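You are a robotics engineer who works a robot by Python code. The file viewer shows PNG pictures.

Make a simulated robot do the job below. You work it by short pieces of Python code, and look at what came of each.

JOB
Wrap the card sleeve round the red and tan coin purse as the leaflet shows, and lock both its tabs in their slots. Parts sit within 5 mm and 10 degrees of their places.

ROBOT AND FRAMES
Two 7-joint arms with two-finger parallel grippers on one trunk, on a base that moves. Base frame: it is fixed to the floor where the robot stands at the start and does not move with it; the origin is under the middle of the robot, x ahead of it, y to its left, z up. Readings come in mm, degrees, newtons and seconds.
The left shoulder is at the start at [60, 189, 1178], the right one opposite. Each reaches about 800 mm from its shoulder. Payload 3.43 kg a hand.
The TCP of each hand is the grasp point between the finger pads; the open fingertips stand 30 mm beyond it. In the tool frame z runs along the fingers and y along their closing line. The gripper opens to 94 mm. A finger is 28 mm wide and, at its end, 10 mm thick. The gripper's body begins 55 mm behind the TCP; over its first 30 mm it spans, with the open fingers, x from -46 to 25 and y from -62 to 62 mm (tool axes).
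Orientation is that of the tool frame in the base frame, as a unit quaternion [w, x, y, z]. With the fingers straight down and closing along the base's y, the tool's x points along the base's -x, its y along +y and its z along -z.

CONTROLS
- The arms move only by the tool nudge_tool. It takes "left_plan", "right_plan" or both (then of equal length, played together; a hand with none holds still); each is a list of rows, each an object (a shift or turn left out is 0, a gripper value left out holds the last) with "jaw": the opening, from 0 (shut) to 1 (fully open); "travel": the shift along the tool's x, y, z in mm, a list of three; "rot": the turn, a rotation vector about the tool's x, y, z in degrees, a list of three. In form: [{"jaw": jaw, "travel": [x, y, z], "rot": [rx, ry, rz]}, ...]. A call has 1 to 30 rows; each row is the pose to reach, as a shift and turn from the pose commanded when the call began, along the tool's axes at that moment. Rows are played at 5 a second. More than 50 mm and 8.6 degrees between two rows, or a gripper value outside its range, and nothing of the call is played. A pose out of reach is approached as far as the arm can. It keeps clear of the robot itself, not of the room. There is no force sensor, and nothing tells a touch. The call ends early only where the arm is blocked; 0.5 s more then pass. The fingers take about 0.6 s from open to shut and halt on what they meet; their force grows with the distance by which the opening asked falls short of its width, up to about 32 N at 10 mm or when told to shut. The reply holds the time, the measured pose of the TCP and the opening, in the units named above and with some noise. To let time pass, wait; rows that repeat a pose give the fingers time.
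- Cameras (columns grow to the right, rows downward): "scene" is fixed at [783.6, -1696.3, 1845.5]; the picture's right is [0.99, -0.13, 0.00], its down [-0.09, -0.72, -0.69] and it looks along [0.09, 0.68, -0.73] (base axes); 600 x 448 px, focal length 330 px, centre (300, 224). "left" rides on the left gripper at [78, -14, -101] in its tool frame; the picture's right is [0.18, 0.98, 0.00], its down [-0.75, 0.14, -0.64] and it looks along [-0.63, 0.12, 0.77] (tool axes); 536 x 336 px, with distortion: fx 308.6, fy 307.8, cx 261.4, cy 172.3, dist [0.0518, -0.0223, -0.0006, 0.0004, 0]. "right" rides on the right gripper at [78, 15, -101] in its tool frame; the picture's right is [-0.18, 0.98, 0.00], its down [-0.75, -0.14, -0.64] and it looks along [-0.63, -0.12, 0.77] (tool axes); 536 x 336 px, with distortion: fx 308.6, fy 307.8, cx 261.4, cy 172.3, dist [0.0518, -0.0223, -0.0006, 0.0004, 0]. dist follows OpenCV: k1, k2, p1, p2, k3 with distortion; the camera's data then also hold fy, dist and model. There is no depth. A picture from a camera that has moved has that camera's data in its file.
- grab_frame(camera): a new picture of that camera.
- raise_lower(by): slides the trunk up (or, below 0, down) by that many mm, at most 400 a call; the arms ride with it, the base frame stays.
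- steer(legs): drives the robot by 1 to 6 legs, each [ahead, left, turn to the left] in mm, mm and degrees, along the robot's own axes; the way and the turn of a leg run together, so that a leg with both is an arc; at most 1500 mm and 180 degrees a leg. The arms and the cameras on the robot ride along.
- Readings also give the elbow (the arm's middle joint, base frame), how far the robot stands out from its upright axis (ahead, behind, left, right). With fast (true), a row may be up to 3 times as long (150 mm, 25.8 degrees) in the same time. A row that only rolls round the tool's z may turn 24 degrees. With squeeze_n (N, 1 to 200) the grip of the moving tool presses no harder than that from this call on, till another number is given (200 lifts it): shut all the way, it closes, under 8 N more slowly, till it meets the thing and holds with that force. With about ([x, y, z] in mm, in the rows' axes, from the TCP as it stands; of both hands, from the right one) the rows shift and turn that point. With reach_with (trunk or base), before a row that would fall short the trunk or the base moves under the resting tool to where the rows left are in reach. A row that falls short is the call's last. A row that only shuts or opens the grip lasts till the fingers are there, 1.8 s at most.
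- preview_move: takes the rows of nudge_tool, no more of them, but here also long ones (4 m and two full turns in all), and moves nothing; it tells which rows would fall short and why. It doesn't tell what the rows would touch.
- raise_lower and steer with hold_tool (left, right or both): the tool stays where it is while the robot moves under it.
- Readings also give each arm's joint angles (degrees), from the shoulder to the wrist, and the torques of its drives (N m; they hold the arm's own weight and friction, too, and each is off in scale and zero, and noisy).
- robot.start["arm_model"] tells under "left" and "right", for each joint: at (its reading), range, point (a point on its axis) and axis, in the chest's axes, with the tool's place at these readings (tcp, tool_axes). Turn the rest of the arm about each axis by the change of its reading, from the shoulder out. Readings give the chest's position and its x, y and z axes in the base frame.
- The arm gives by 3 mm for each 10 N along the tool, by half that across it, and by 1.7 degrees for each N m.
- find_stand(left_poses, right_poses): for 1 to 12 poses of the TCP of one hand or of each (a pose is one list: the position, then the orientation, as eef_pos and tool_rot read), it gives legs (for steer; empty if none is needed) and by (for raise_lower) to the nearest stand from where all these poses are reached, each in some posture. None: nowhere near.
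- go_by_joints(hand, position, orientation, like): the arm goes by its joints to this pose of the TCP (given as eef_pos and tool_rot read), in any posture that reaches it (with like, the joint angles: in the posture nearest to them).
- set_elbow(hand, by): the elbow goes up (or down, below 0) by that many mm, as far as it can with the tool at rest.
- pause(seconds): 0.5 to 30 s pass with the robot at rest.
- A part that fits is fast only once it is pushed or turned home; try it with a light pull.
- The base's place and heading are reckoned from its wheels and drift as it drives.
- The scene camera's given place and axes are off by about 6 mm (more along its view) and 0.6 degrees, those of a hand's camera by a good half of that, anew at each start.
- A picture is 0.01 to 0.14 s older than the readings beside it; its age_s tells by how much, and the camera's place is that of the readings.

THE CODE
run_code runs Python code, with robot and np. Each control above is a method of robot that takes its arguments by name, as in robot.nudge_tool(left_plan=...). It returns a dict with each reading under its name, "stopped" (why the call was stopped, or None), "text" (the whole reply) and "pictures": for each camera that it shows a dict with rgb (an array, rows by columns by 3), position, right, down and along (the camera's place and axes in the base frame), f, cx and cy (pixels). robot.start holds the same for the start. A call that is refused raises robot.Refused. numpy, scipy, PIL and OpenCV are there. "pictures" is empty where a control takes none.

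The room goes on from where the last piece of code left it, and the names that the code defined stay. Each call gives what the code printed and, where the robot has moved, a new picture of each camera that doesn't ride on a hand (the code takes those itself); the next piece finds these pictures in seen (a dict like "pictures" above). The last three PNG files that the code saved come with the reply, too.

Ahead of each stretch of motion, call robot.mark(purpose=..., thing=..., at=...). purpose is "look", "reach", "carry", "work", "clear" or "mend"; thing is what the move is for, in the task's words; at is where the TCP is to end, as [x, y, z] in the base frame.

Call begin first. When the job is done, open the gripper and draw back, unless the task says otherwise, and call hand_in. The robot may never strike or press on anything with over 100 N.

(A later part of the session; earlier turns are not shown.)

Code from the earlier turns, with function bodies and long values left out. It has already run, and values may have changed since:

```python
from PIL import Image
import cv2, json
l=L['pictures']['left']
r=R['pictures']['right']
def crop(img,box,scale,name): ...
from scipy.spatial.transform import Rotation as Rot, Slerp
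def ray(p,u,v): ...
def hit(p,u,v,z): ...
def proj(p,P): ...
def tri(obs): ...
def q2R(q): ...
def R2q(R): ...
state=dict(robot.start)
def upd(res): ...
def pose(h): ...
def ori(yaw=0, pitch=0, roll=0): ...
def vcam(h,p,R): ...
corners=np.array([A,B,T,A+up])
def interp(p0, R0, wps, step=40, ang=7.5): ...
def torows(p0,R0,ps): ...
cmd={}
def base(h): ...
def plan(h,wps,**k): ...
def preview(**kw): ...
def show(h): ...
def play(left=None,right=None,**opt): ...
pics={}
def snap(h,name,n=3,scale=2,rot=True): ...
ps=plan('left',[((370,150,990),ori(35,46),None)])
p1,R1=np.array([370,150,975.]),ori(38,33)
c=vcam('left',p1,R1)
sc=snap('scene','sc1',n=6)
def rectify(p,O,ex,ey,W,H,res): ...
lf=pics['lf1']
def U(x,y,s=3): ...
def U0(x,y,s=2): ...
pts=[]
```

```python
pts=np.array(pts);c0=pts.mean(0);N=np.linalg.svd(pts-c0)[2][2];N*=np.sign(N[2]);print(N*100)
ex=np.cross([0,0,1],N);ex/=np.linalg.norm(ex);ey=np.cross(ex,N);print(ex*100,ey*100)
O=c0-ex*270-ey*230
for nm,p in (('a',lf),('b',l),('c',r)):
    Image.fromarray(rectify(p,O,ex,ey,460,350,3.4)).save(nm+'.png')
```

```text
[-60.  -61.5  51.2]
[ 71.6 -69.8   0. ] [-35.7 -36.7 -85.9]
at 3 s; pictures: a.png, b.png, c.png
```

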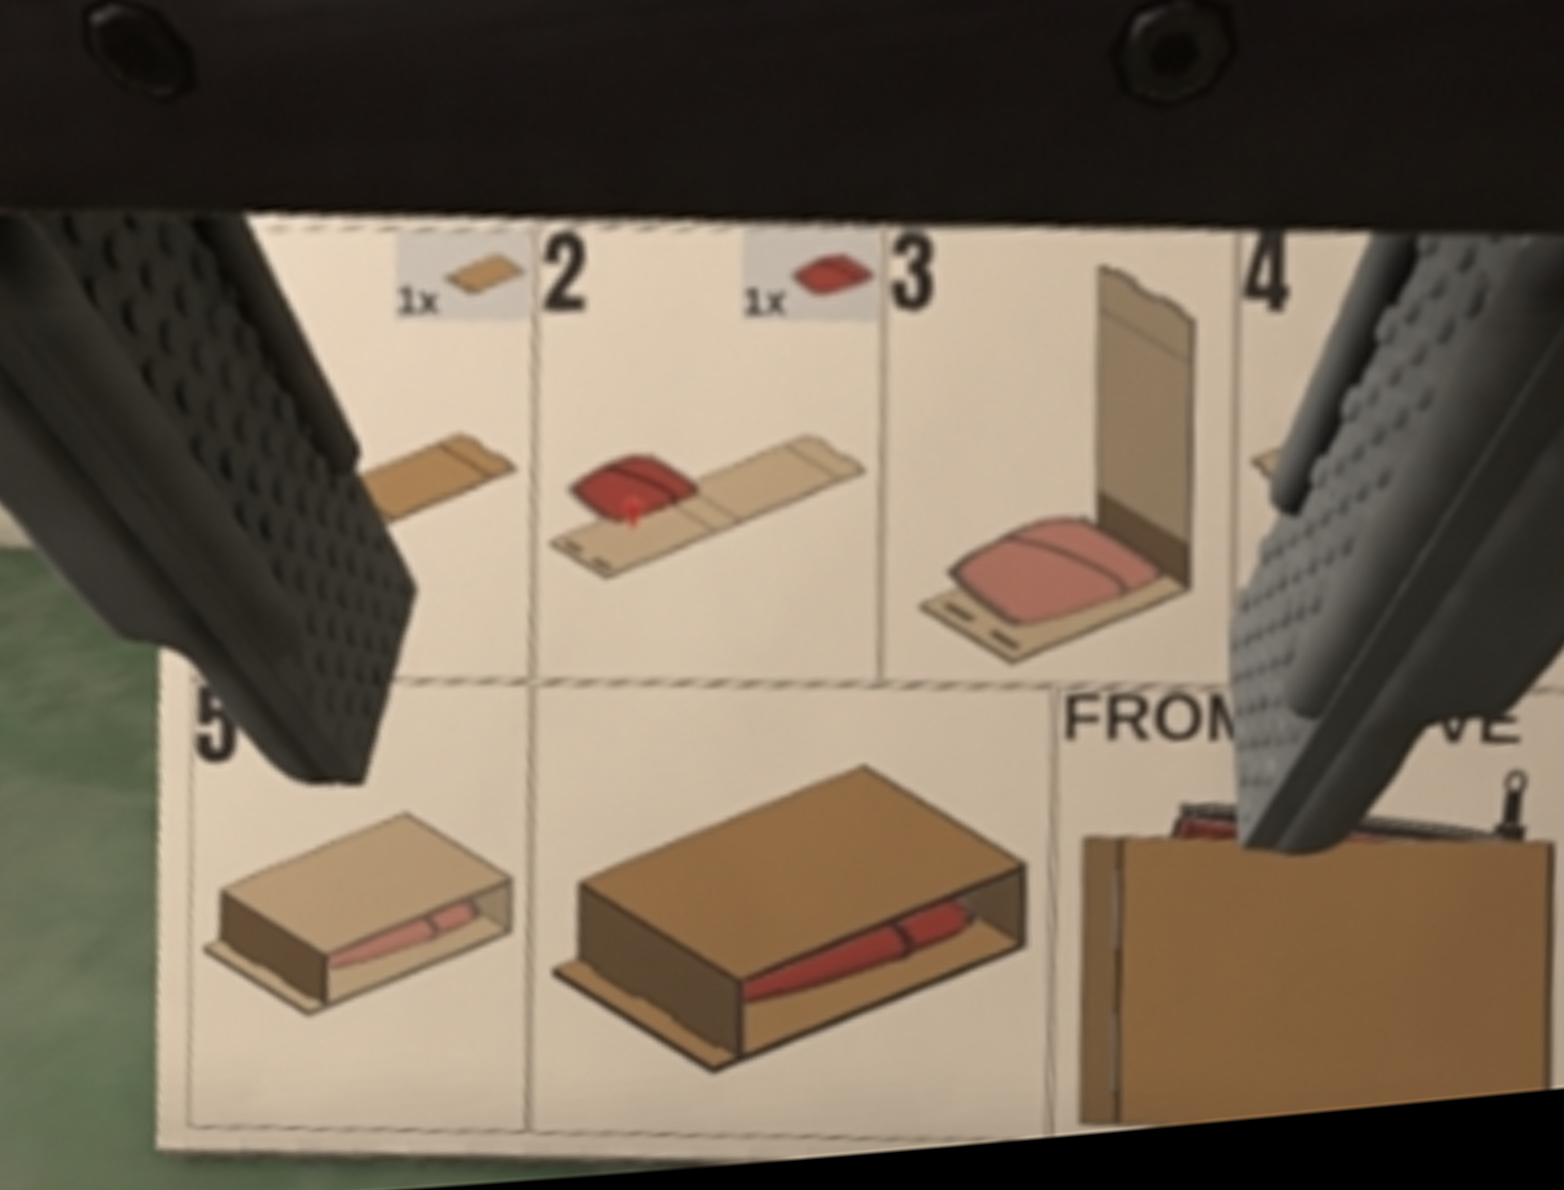

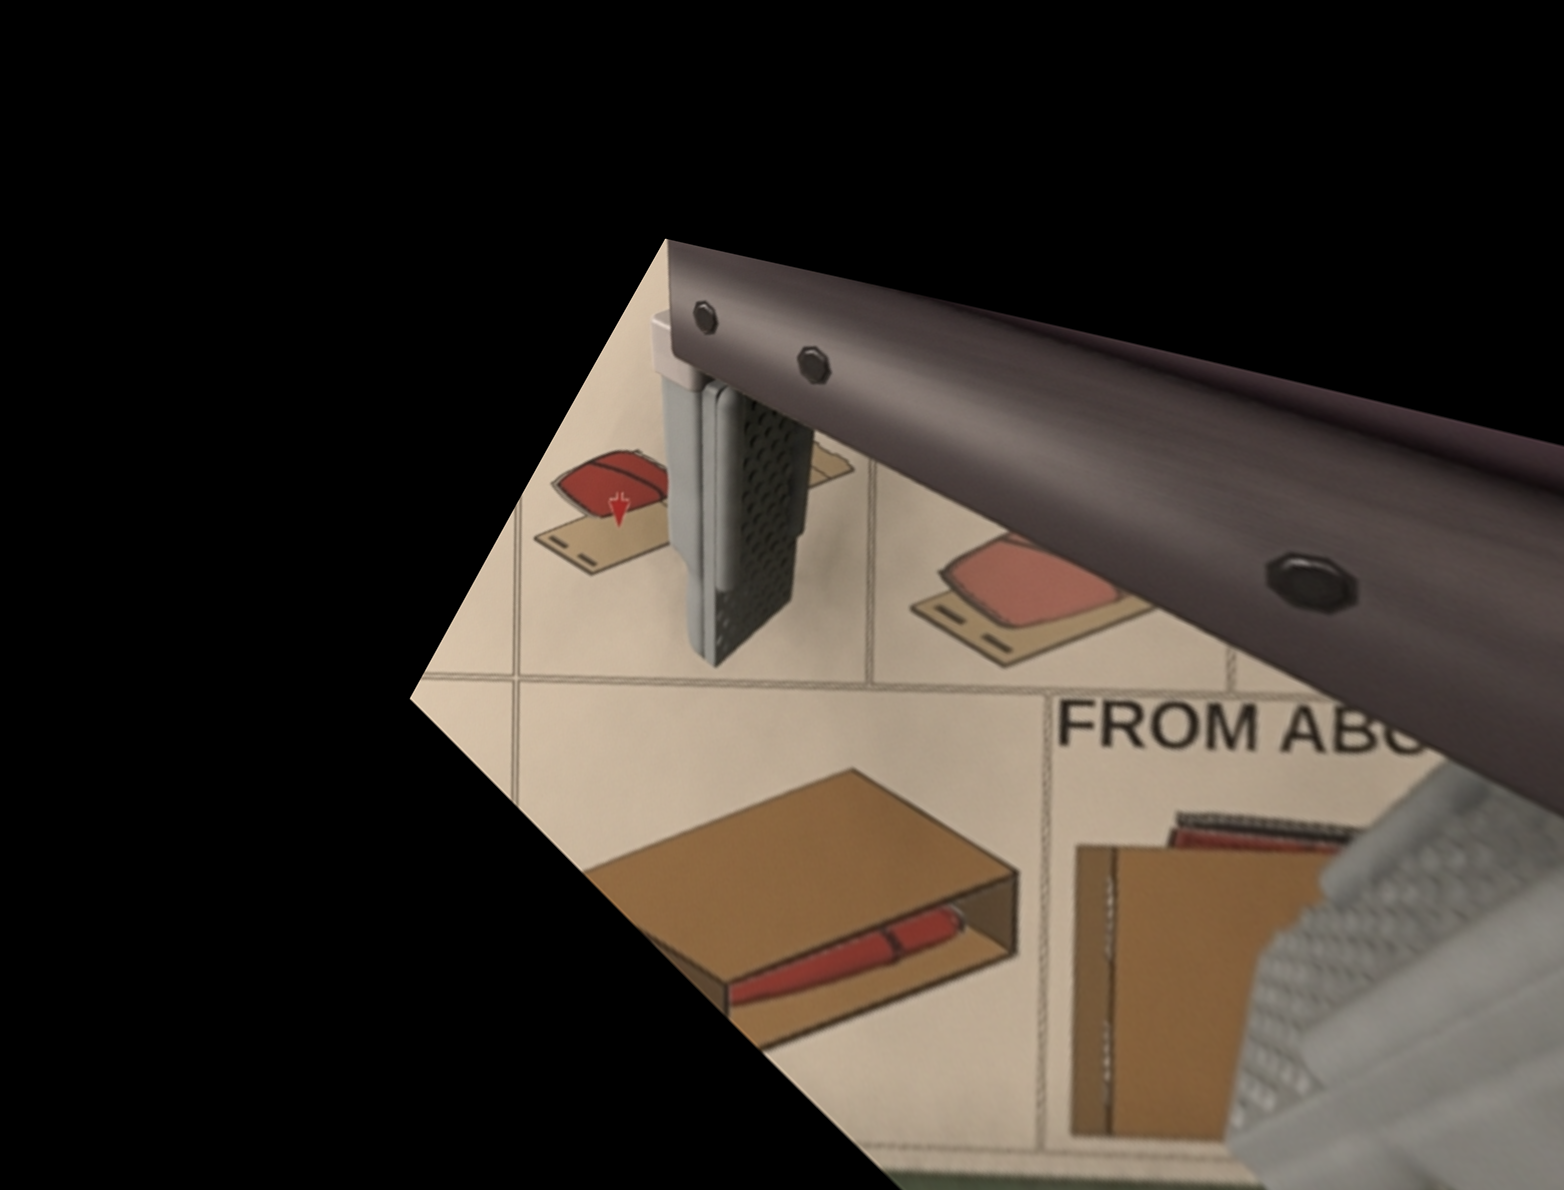

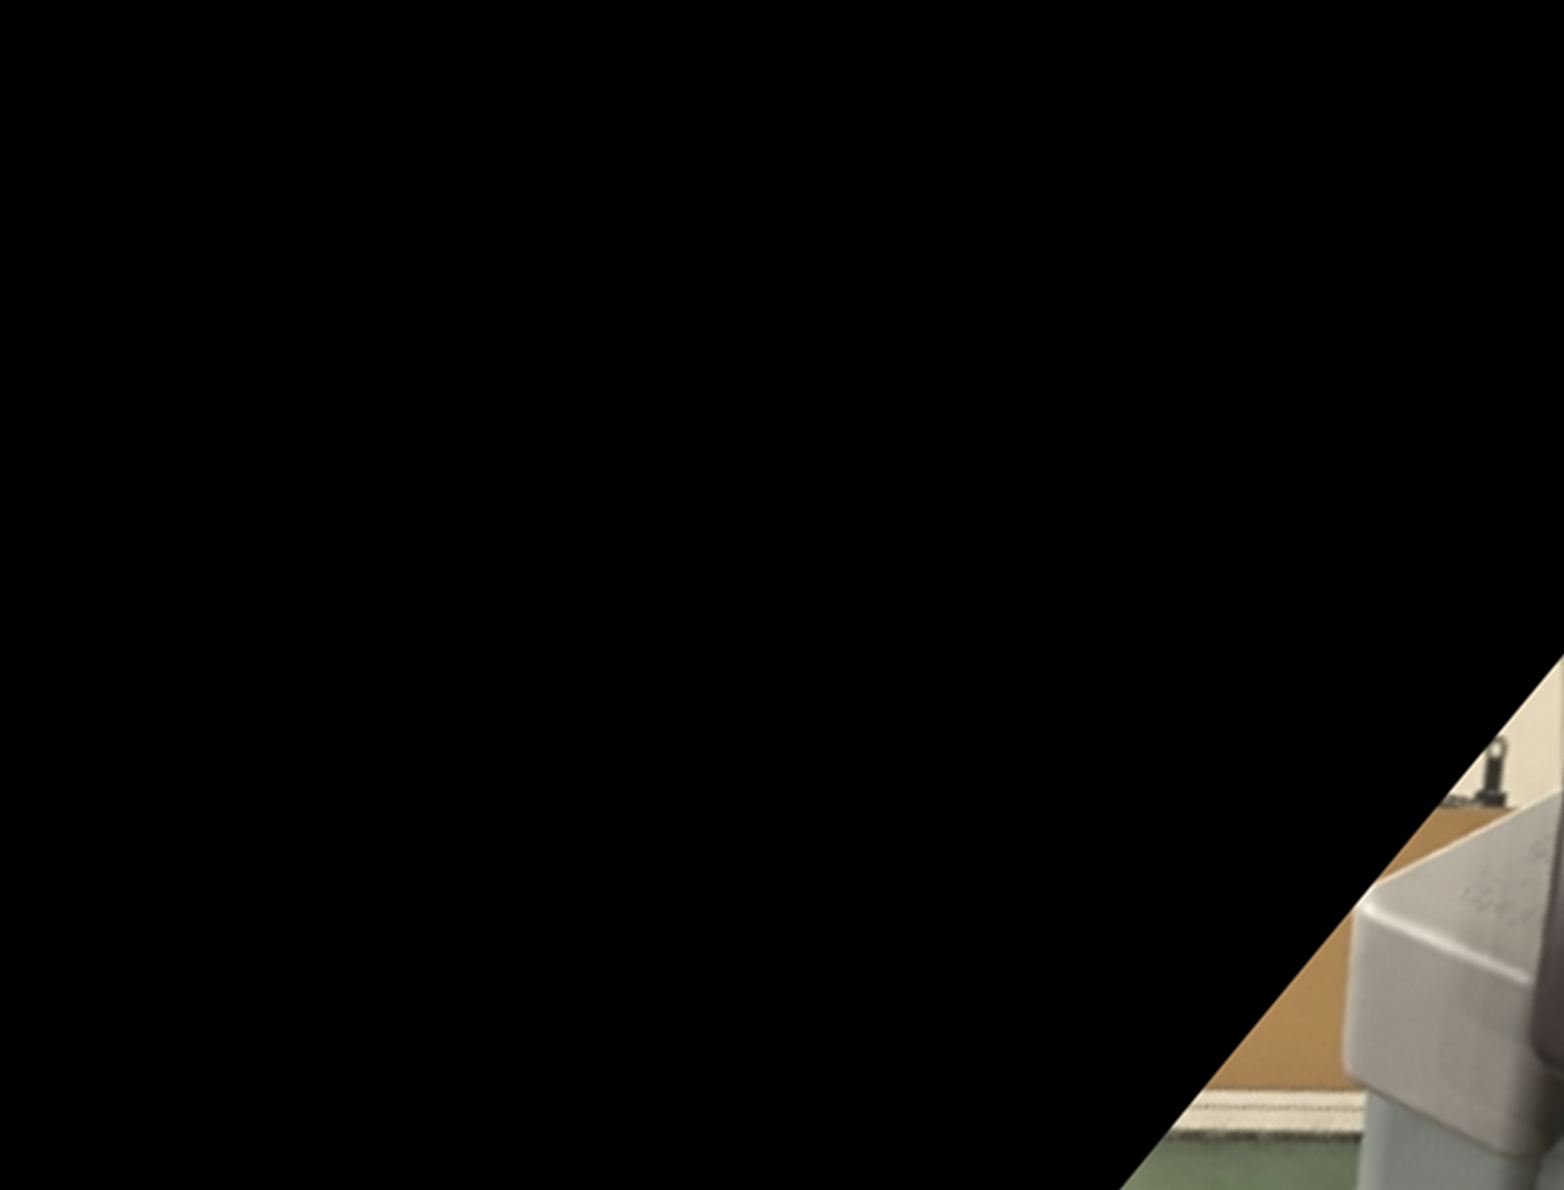

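```python
sc=pics['sc1']
top=rectify(sc,(-800,900,739),(1,0,0),(0,-1,0),2600,2700,0.45)
Image.fromarray(top).save('a.png')
fl=rectify(sc,(-800,900,100),(1,0,0),(0,-1,0),2600,2700,0.45)
Image.fromarray(fl).save('b.png')
# finger pads in the tool frame, from the right camera's start picture
p0=np.array(robot.start['right_eef_pos']);R0=q2R(robot.start['right_tool_rot'])
ims=[]
for y in(-47,47):
    im=rectify(r,p0+R0.apply([-30,y,-50]),R0.apply([1,0,0]),R0.apply([0,0,1]),60,100,8).copy()
    for x in(-14,0,14): cv2.line(im,((x+30)*8,0),((x+30)*8,800),(255,0,0),1)
    for z in(0,30): cv2.line(im,(0,(z+50)*8),(480,(z+50)*8),(255,0,0),1)
    ims.append(im)
im=rectify(r,p0+R0.apply([14,-80,-50]),R0.apply([0,1,0]),R0.apply([0,0,1]),160,100,8).copy()
for y in(-57,-47,47,57): cv2.line(im,((y+80)*8,0),((y+80)*8,800),(255,0,0),1)
for z in(0,30): cv2.line(im,(0,(z+50)*8),(1280,(z+50)*8),(255,0,0),1)
Image.fromarray(np.hstack(ims+[im])).save('c.png')
```

```text
at 3 s; pictures: a.png, b.png
```

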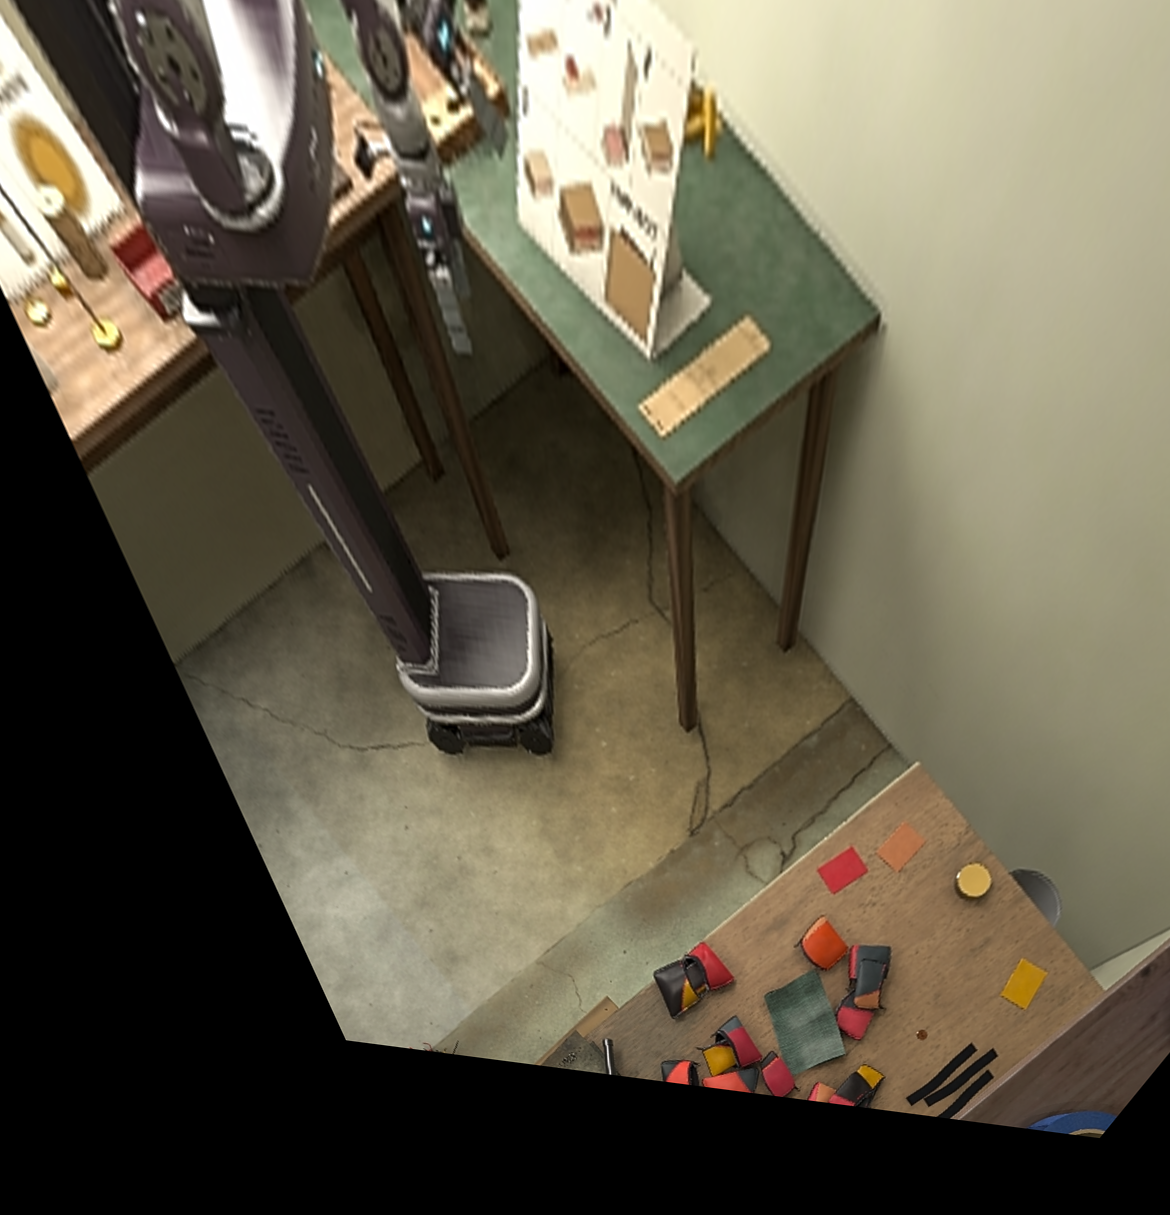

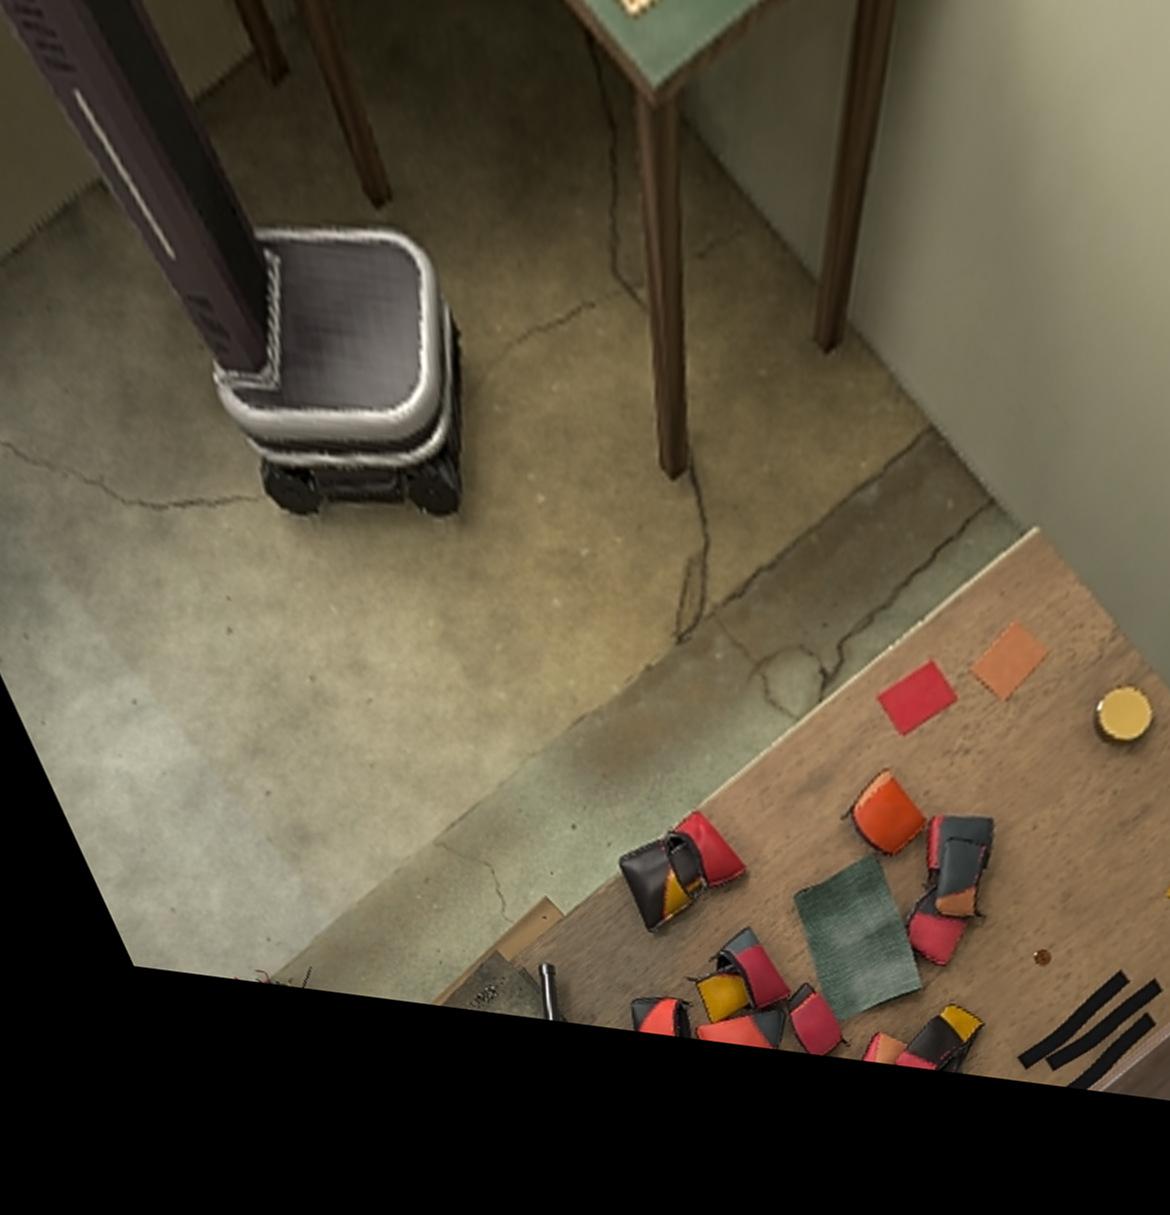

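View /workdir/runs/start0/c.png

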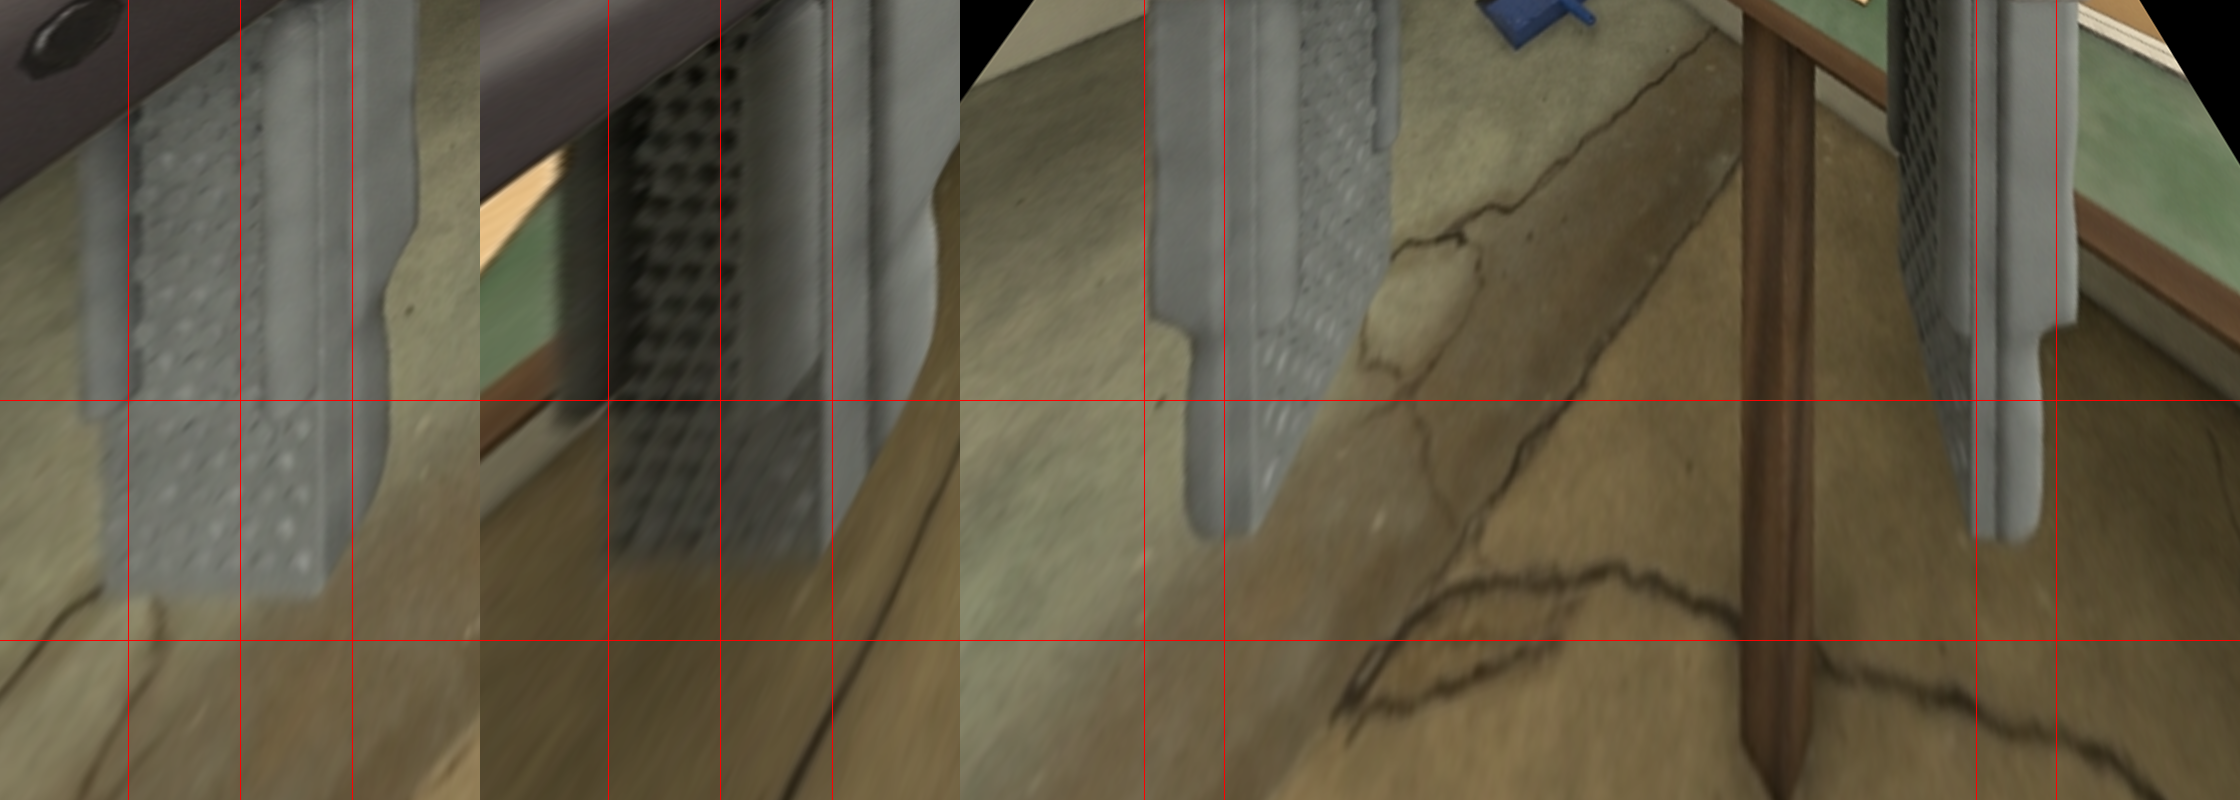

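```python
def leg(fr,to):
    th=np.radians(to[2]-fr[2]); d=np.array(to[:2],float)-np.array(fr[:2],float)
    a=-np.radians(fr[2])-th/2
    v=np.array([[np.cos(a),-np.sin(a)],[np.sin(a),np.cos(a)]])@d
    if abs(th)>1e-6: v*= (th/2)/np.sin(th/2)
    return [float(v[0]),float(v[1]),float(np.degrees(th))]
def rob(): return list(state['robot x, y, heading'])
def drive(*tos,**k):
    fr=rob();legs=[]
    for t in tos: legs.append(leg(fr,t));fr=t
    res=upd(robot.steer(legs=legs,**k));cmd.clear()
    print('legs',legs,'->',rob(),res['stopped'],state['stands out']);return res
def after(h,to):
    p,R=pose(h);x,y,t=rob()
    q=Rot.from_euler('z',to[2]-t,degrees=True).apply(p-[x,y,0])+[to[0],to[1],0];return q.tolist()
to=(110,-140,-9)
robot.mark(purpose='reach',thing='red and tan coin purse',at=after('right',to))
drive(to)
snap('left','lf2',n=5,scale=3);snap('right','rt2',n=3,scale=2)
```

```text
legs [[120.20262215420614, -129.31580888464666, -8.6]] -> [110.4, -139.2, -8.6] None [425.0, 256.0, 283.0, 266.0]
at 5 s; pictures: scene, lf2.png, rt2.png
```

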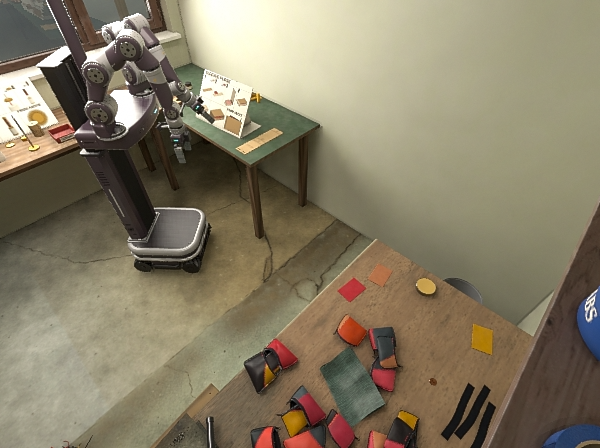

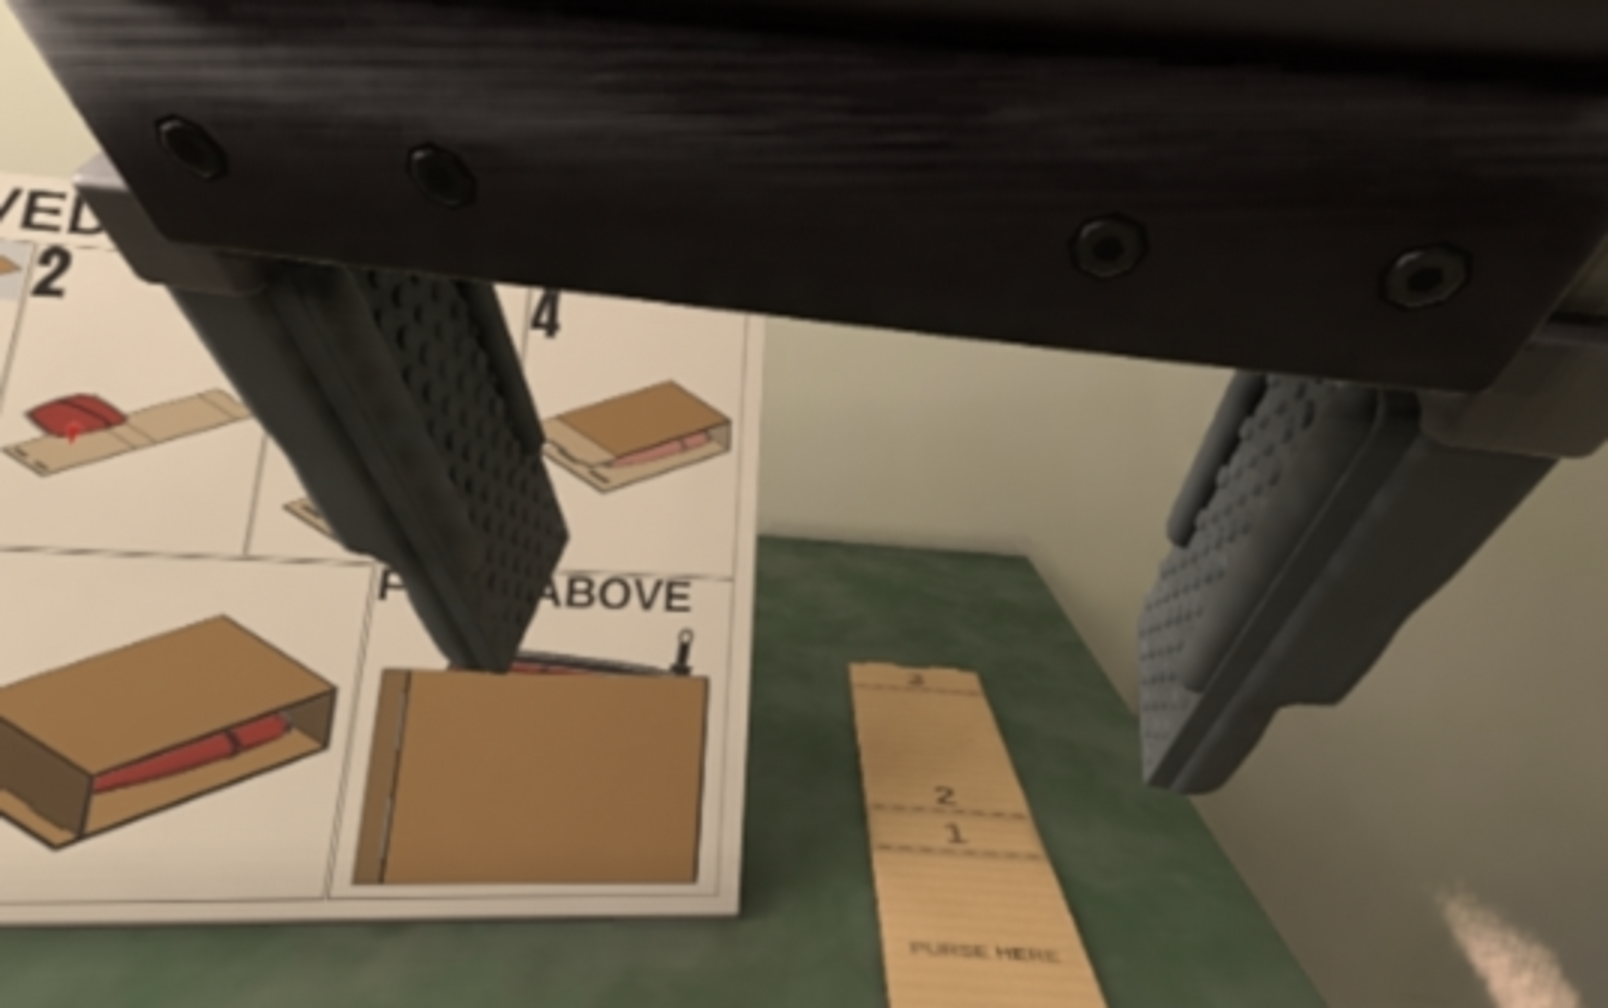

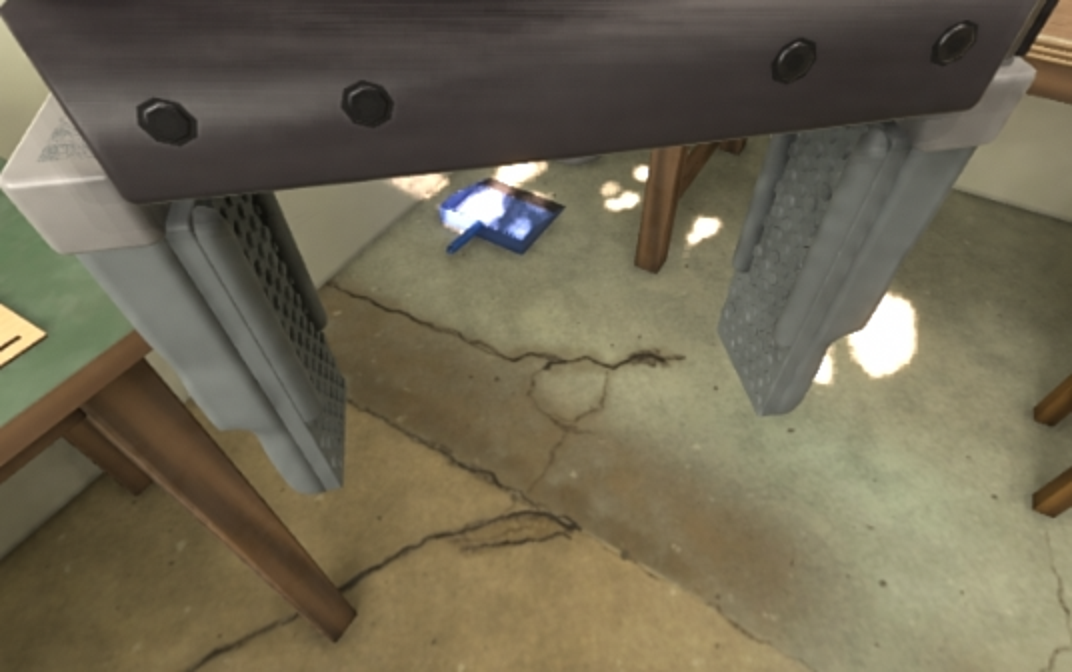

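```python
rt=pics['rt2']
for nm,pt in dict(leg=(652,270),s1=(1045,422),s2=(1045,513),gl=(340,638),leg2=(735,152)).items(): print(nm,hit(rt,*U(*pt,2),0))
Image.fromarray(rectify(rt,(0,200,0),(1,0,0),(0,-1,0),2400,2200,0.45)).save('a.png')
th=np.radians(39.7);eu=np.array([np.cos(th),np.sin(th),0]);ev=np.array([-np.sin(th),np.cos(th),0]);ez=np.array([0,0,1.])
O0=np.array([646,-40,739.])
def grid(im,u0,v0,res,step=20):
    im=im.copy();H,W=im.shape[:2]
    for u in range(int(np.ceil(u0/step))*step,int(u0+W/res),step):
        x=int(round((u-u0)*res));cv2.line(im,(x,0),(x,12),(255,255,0),1);cv2.putText(im,str(u),(x+2,24),0,0.45,(255,255,0),1)
    for v in range(int(np.floor(v0/step))*step,int(v0-H/res),-step):
        y=int(round((v0-v)*res));cv2.line(im,(0,y),(12,y),(255,255,0),1);cv2.putText(im,str(v),(14,y+4),0,0.45,(255,255,0),1)
    return im
def topview(p,u0=-60,u1=360,v0=-80,v1=80,res=4,h=0,O=None):
    O=O0 if O is None else O
    return grid(rectify(p,O+eu*u0+ev*v1+ez*h,eu,-ev,u1-u0,v1-v0,res),u0,v1,res)
Image.fromarray(np.vstack([topview(pics['lf2'],v0=-160),topview(pics['sc1'])])).save('b.png')
Image.fromarray(rectify(pics['lf2'],O+ex*230+ey*50,ex,ey,230,300,4.5)).save('c.png')
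```

```text
leg [1238.2 -872.3    0. ]
s1 [  617. -1398.     0.]
s2 [  476.7 -1250.3     0. ]
gl [674.6 -74.8   0. ]
leg2 [ 1590.5 -1299.7     0. ]
at 5 s; pictures: a.png, b.png, c.png
```

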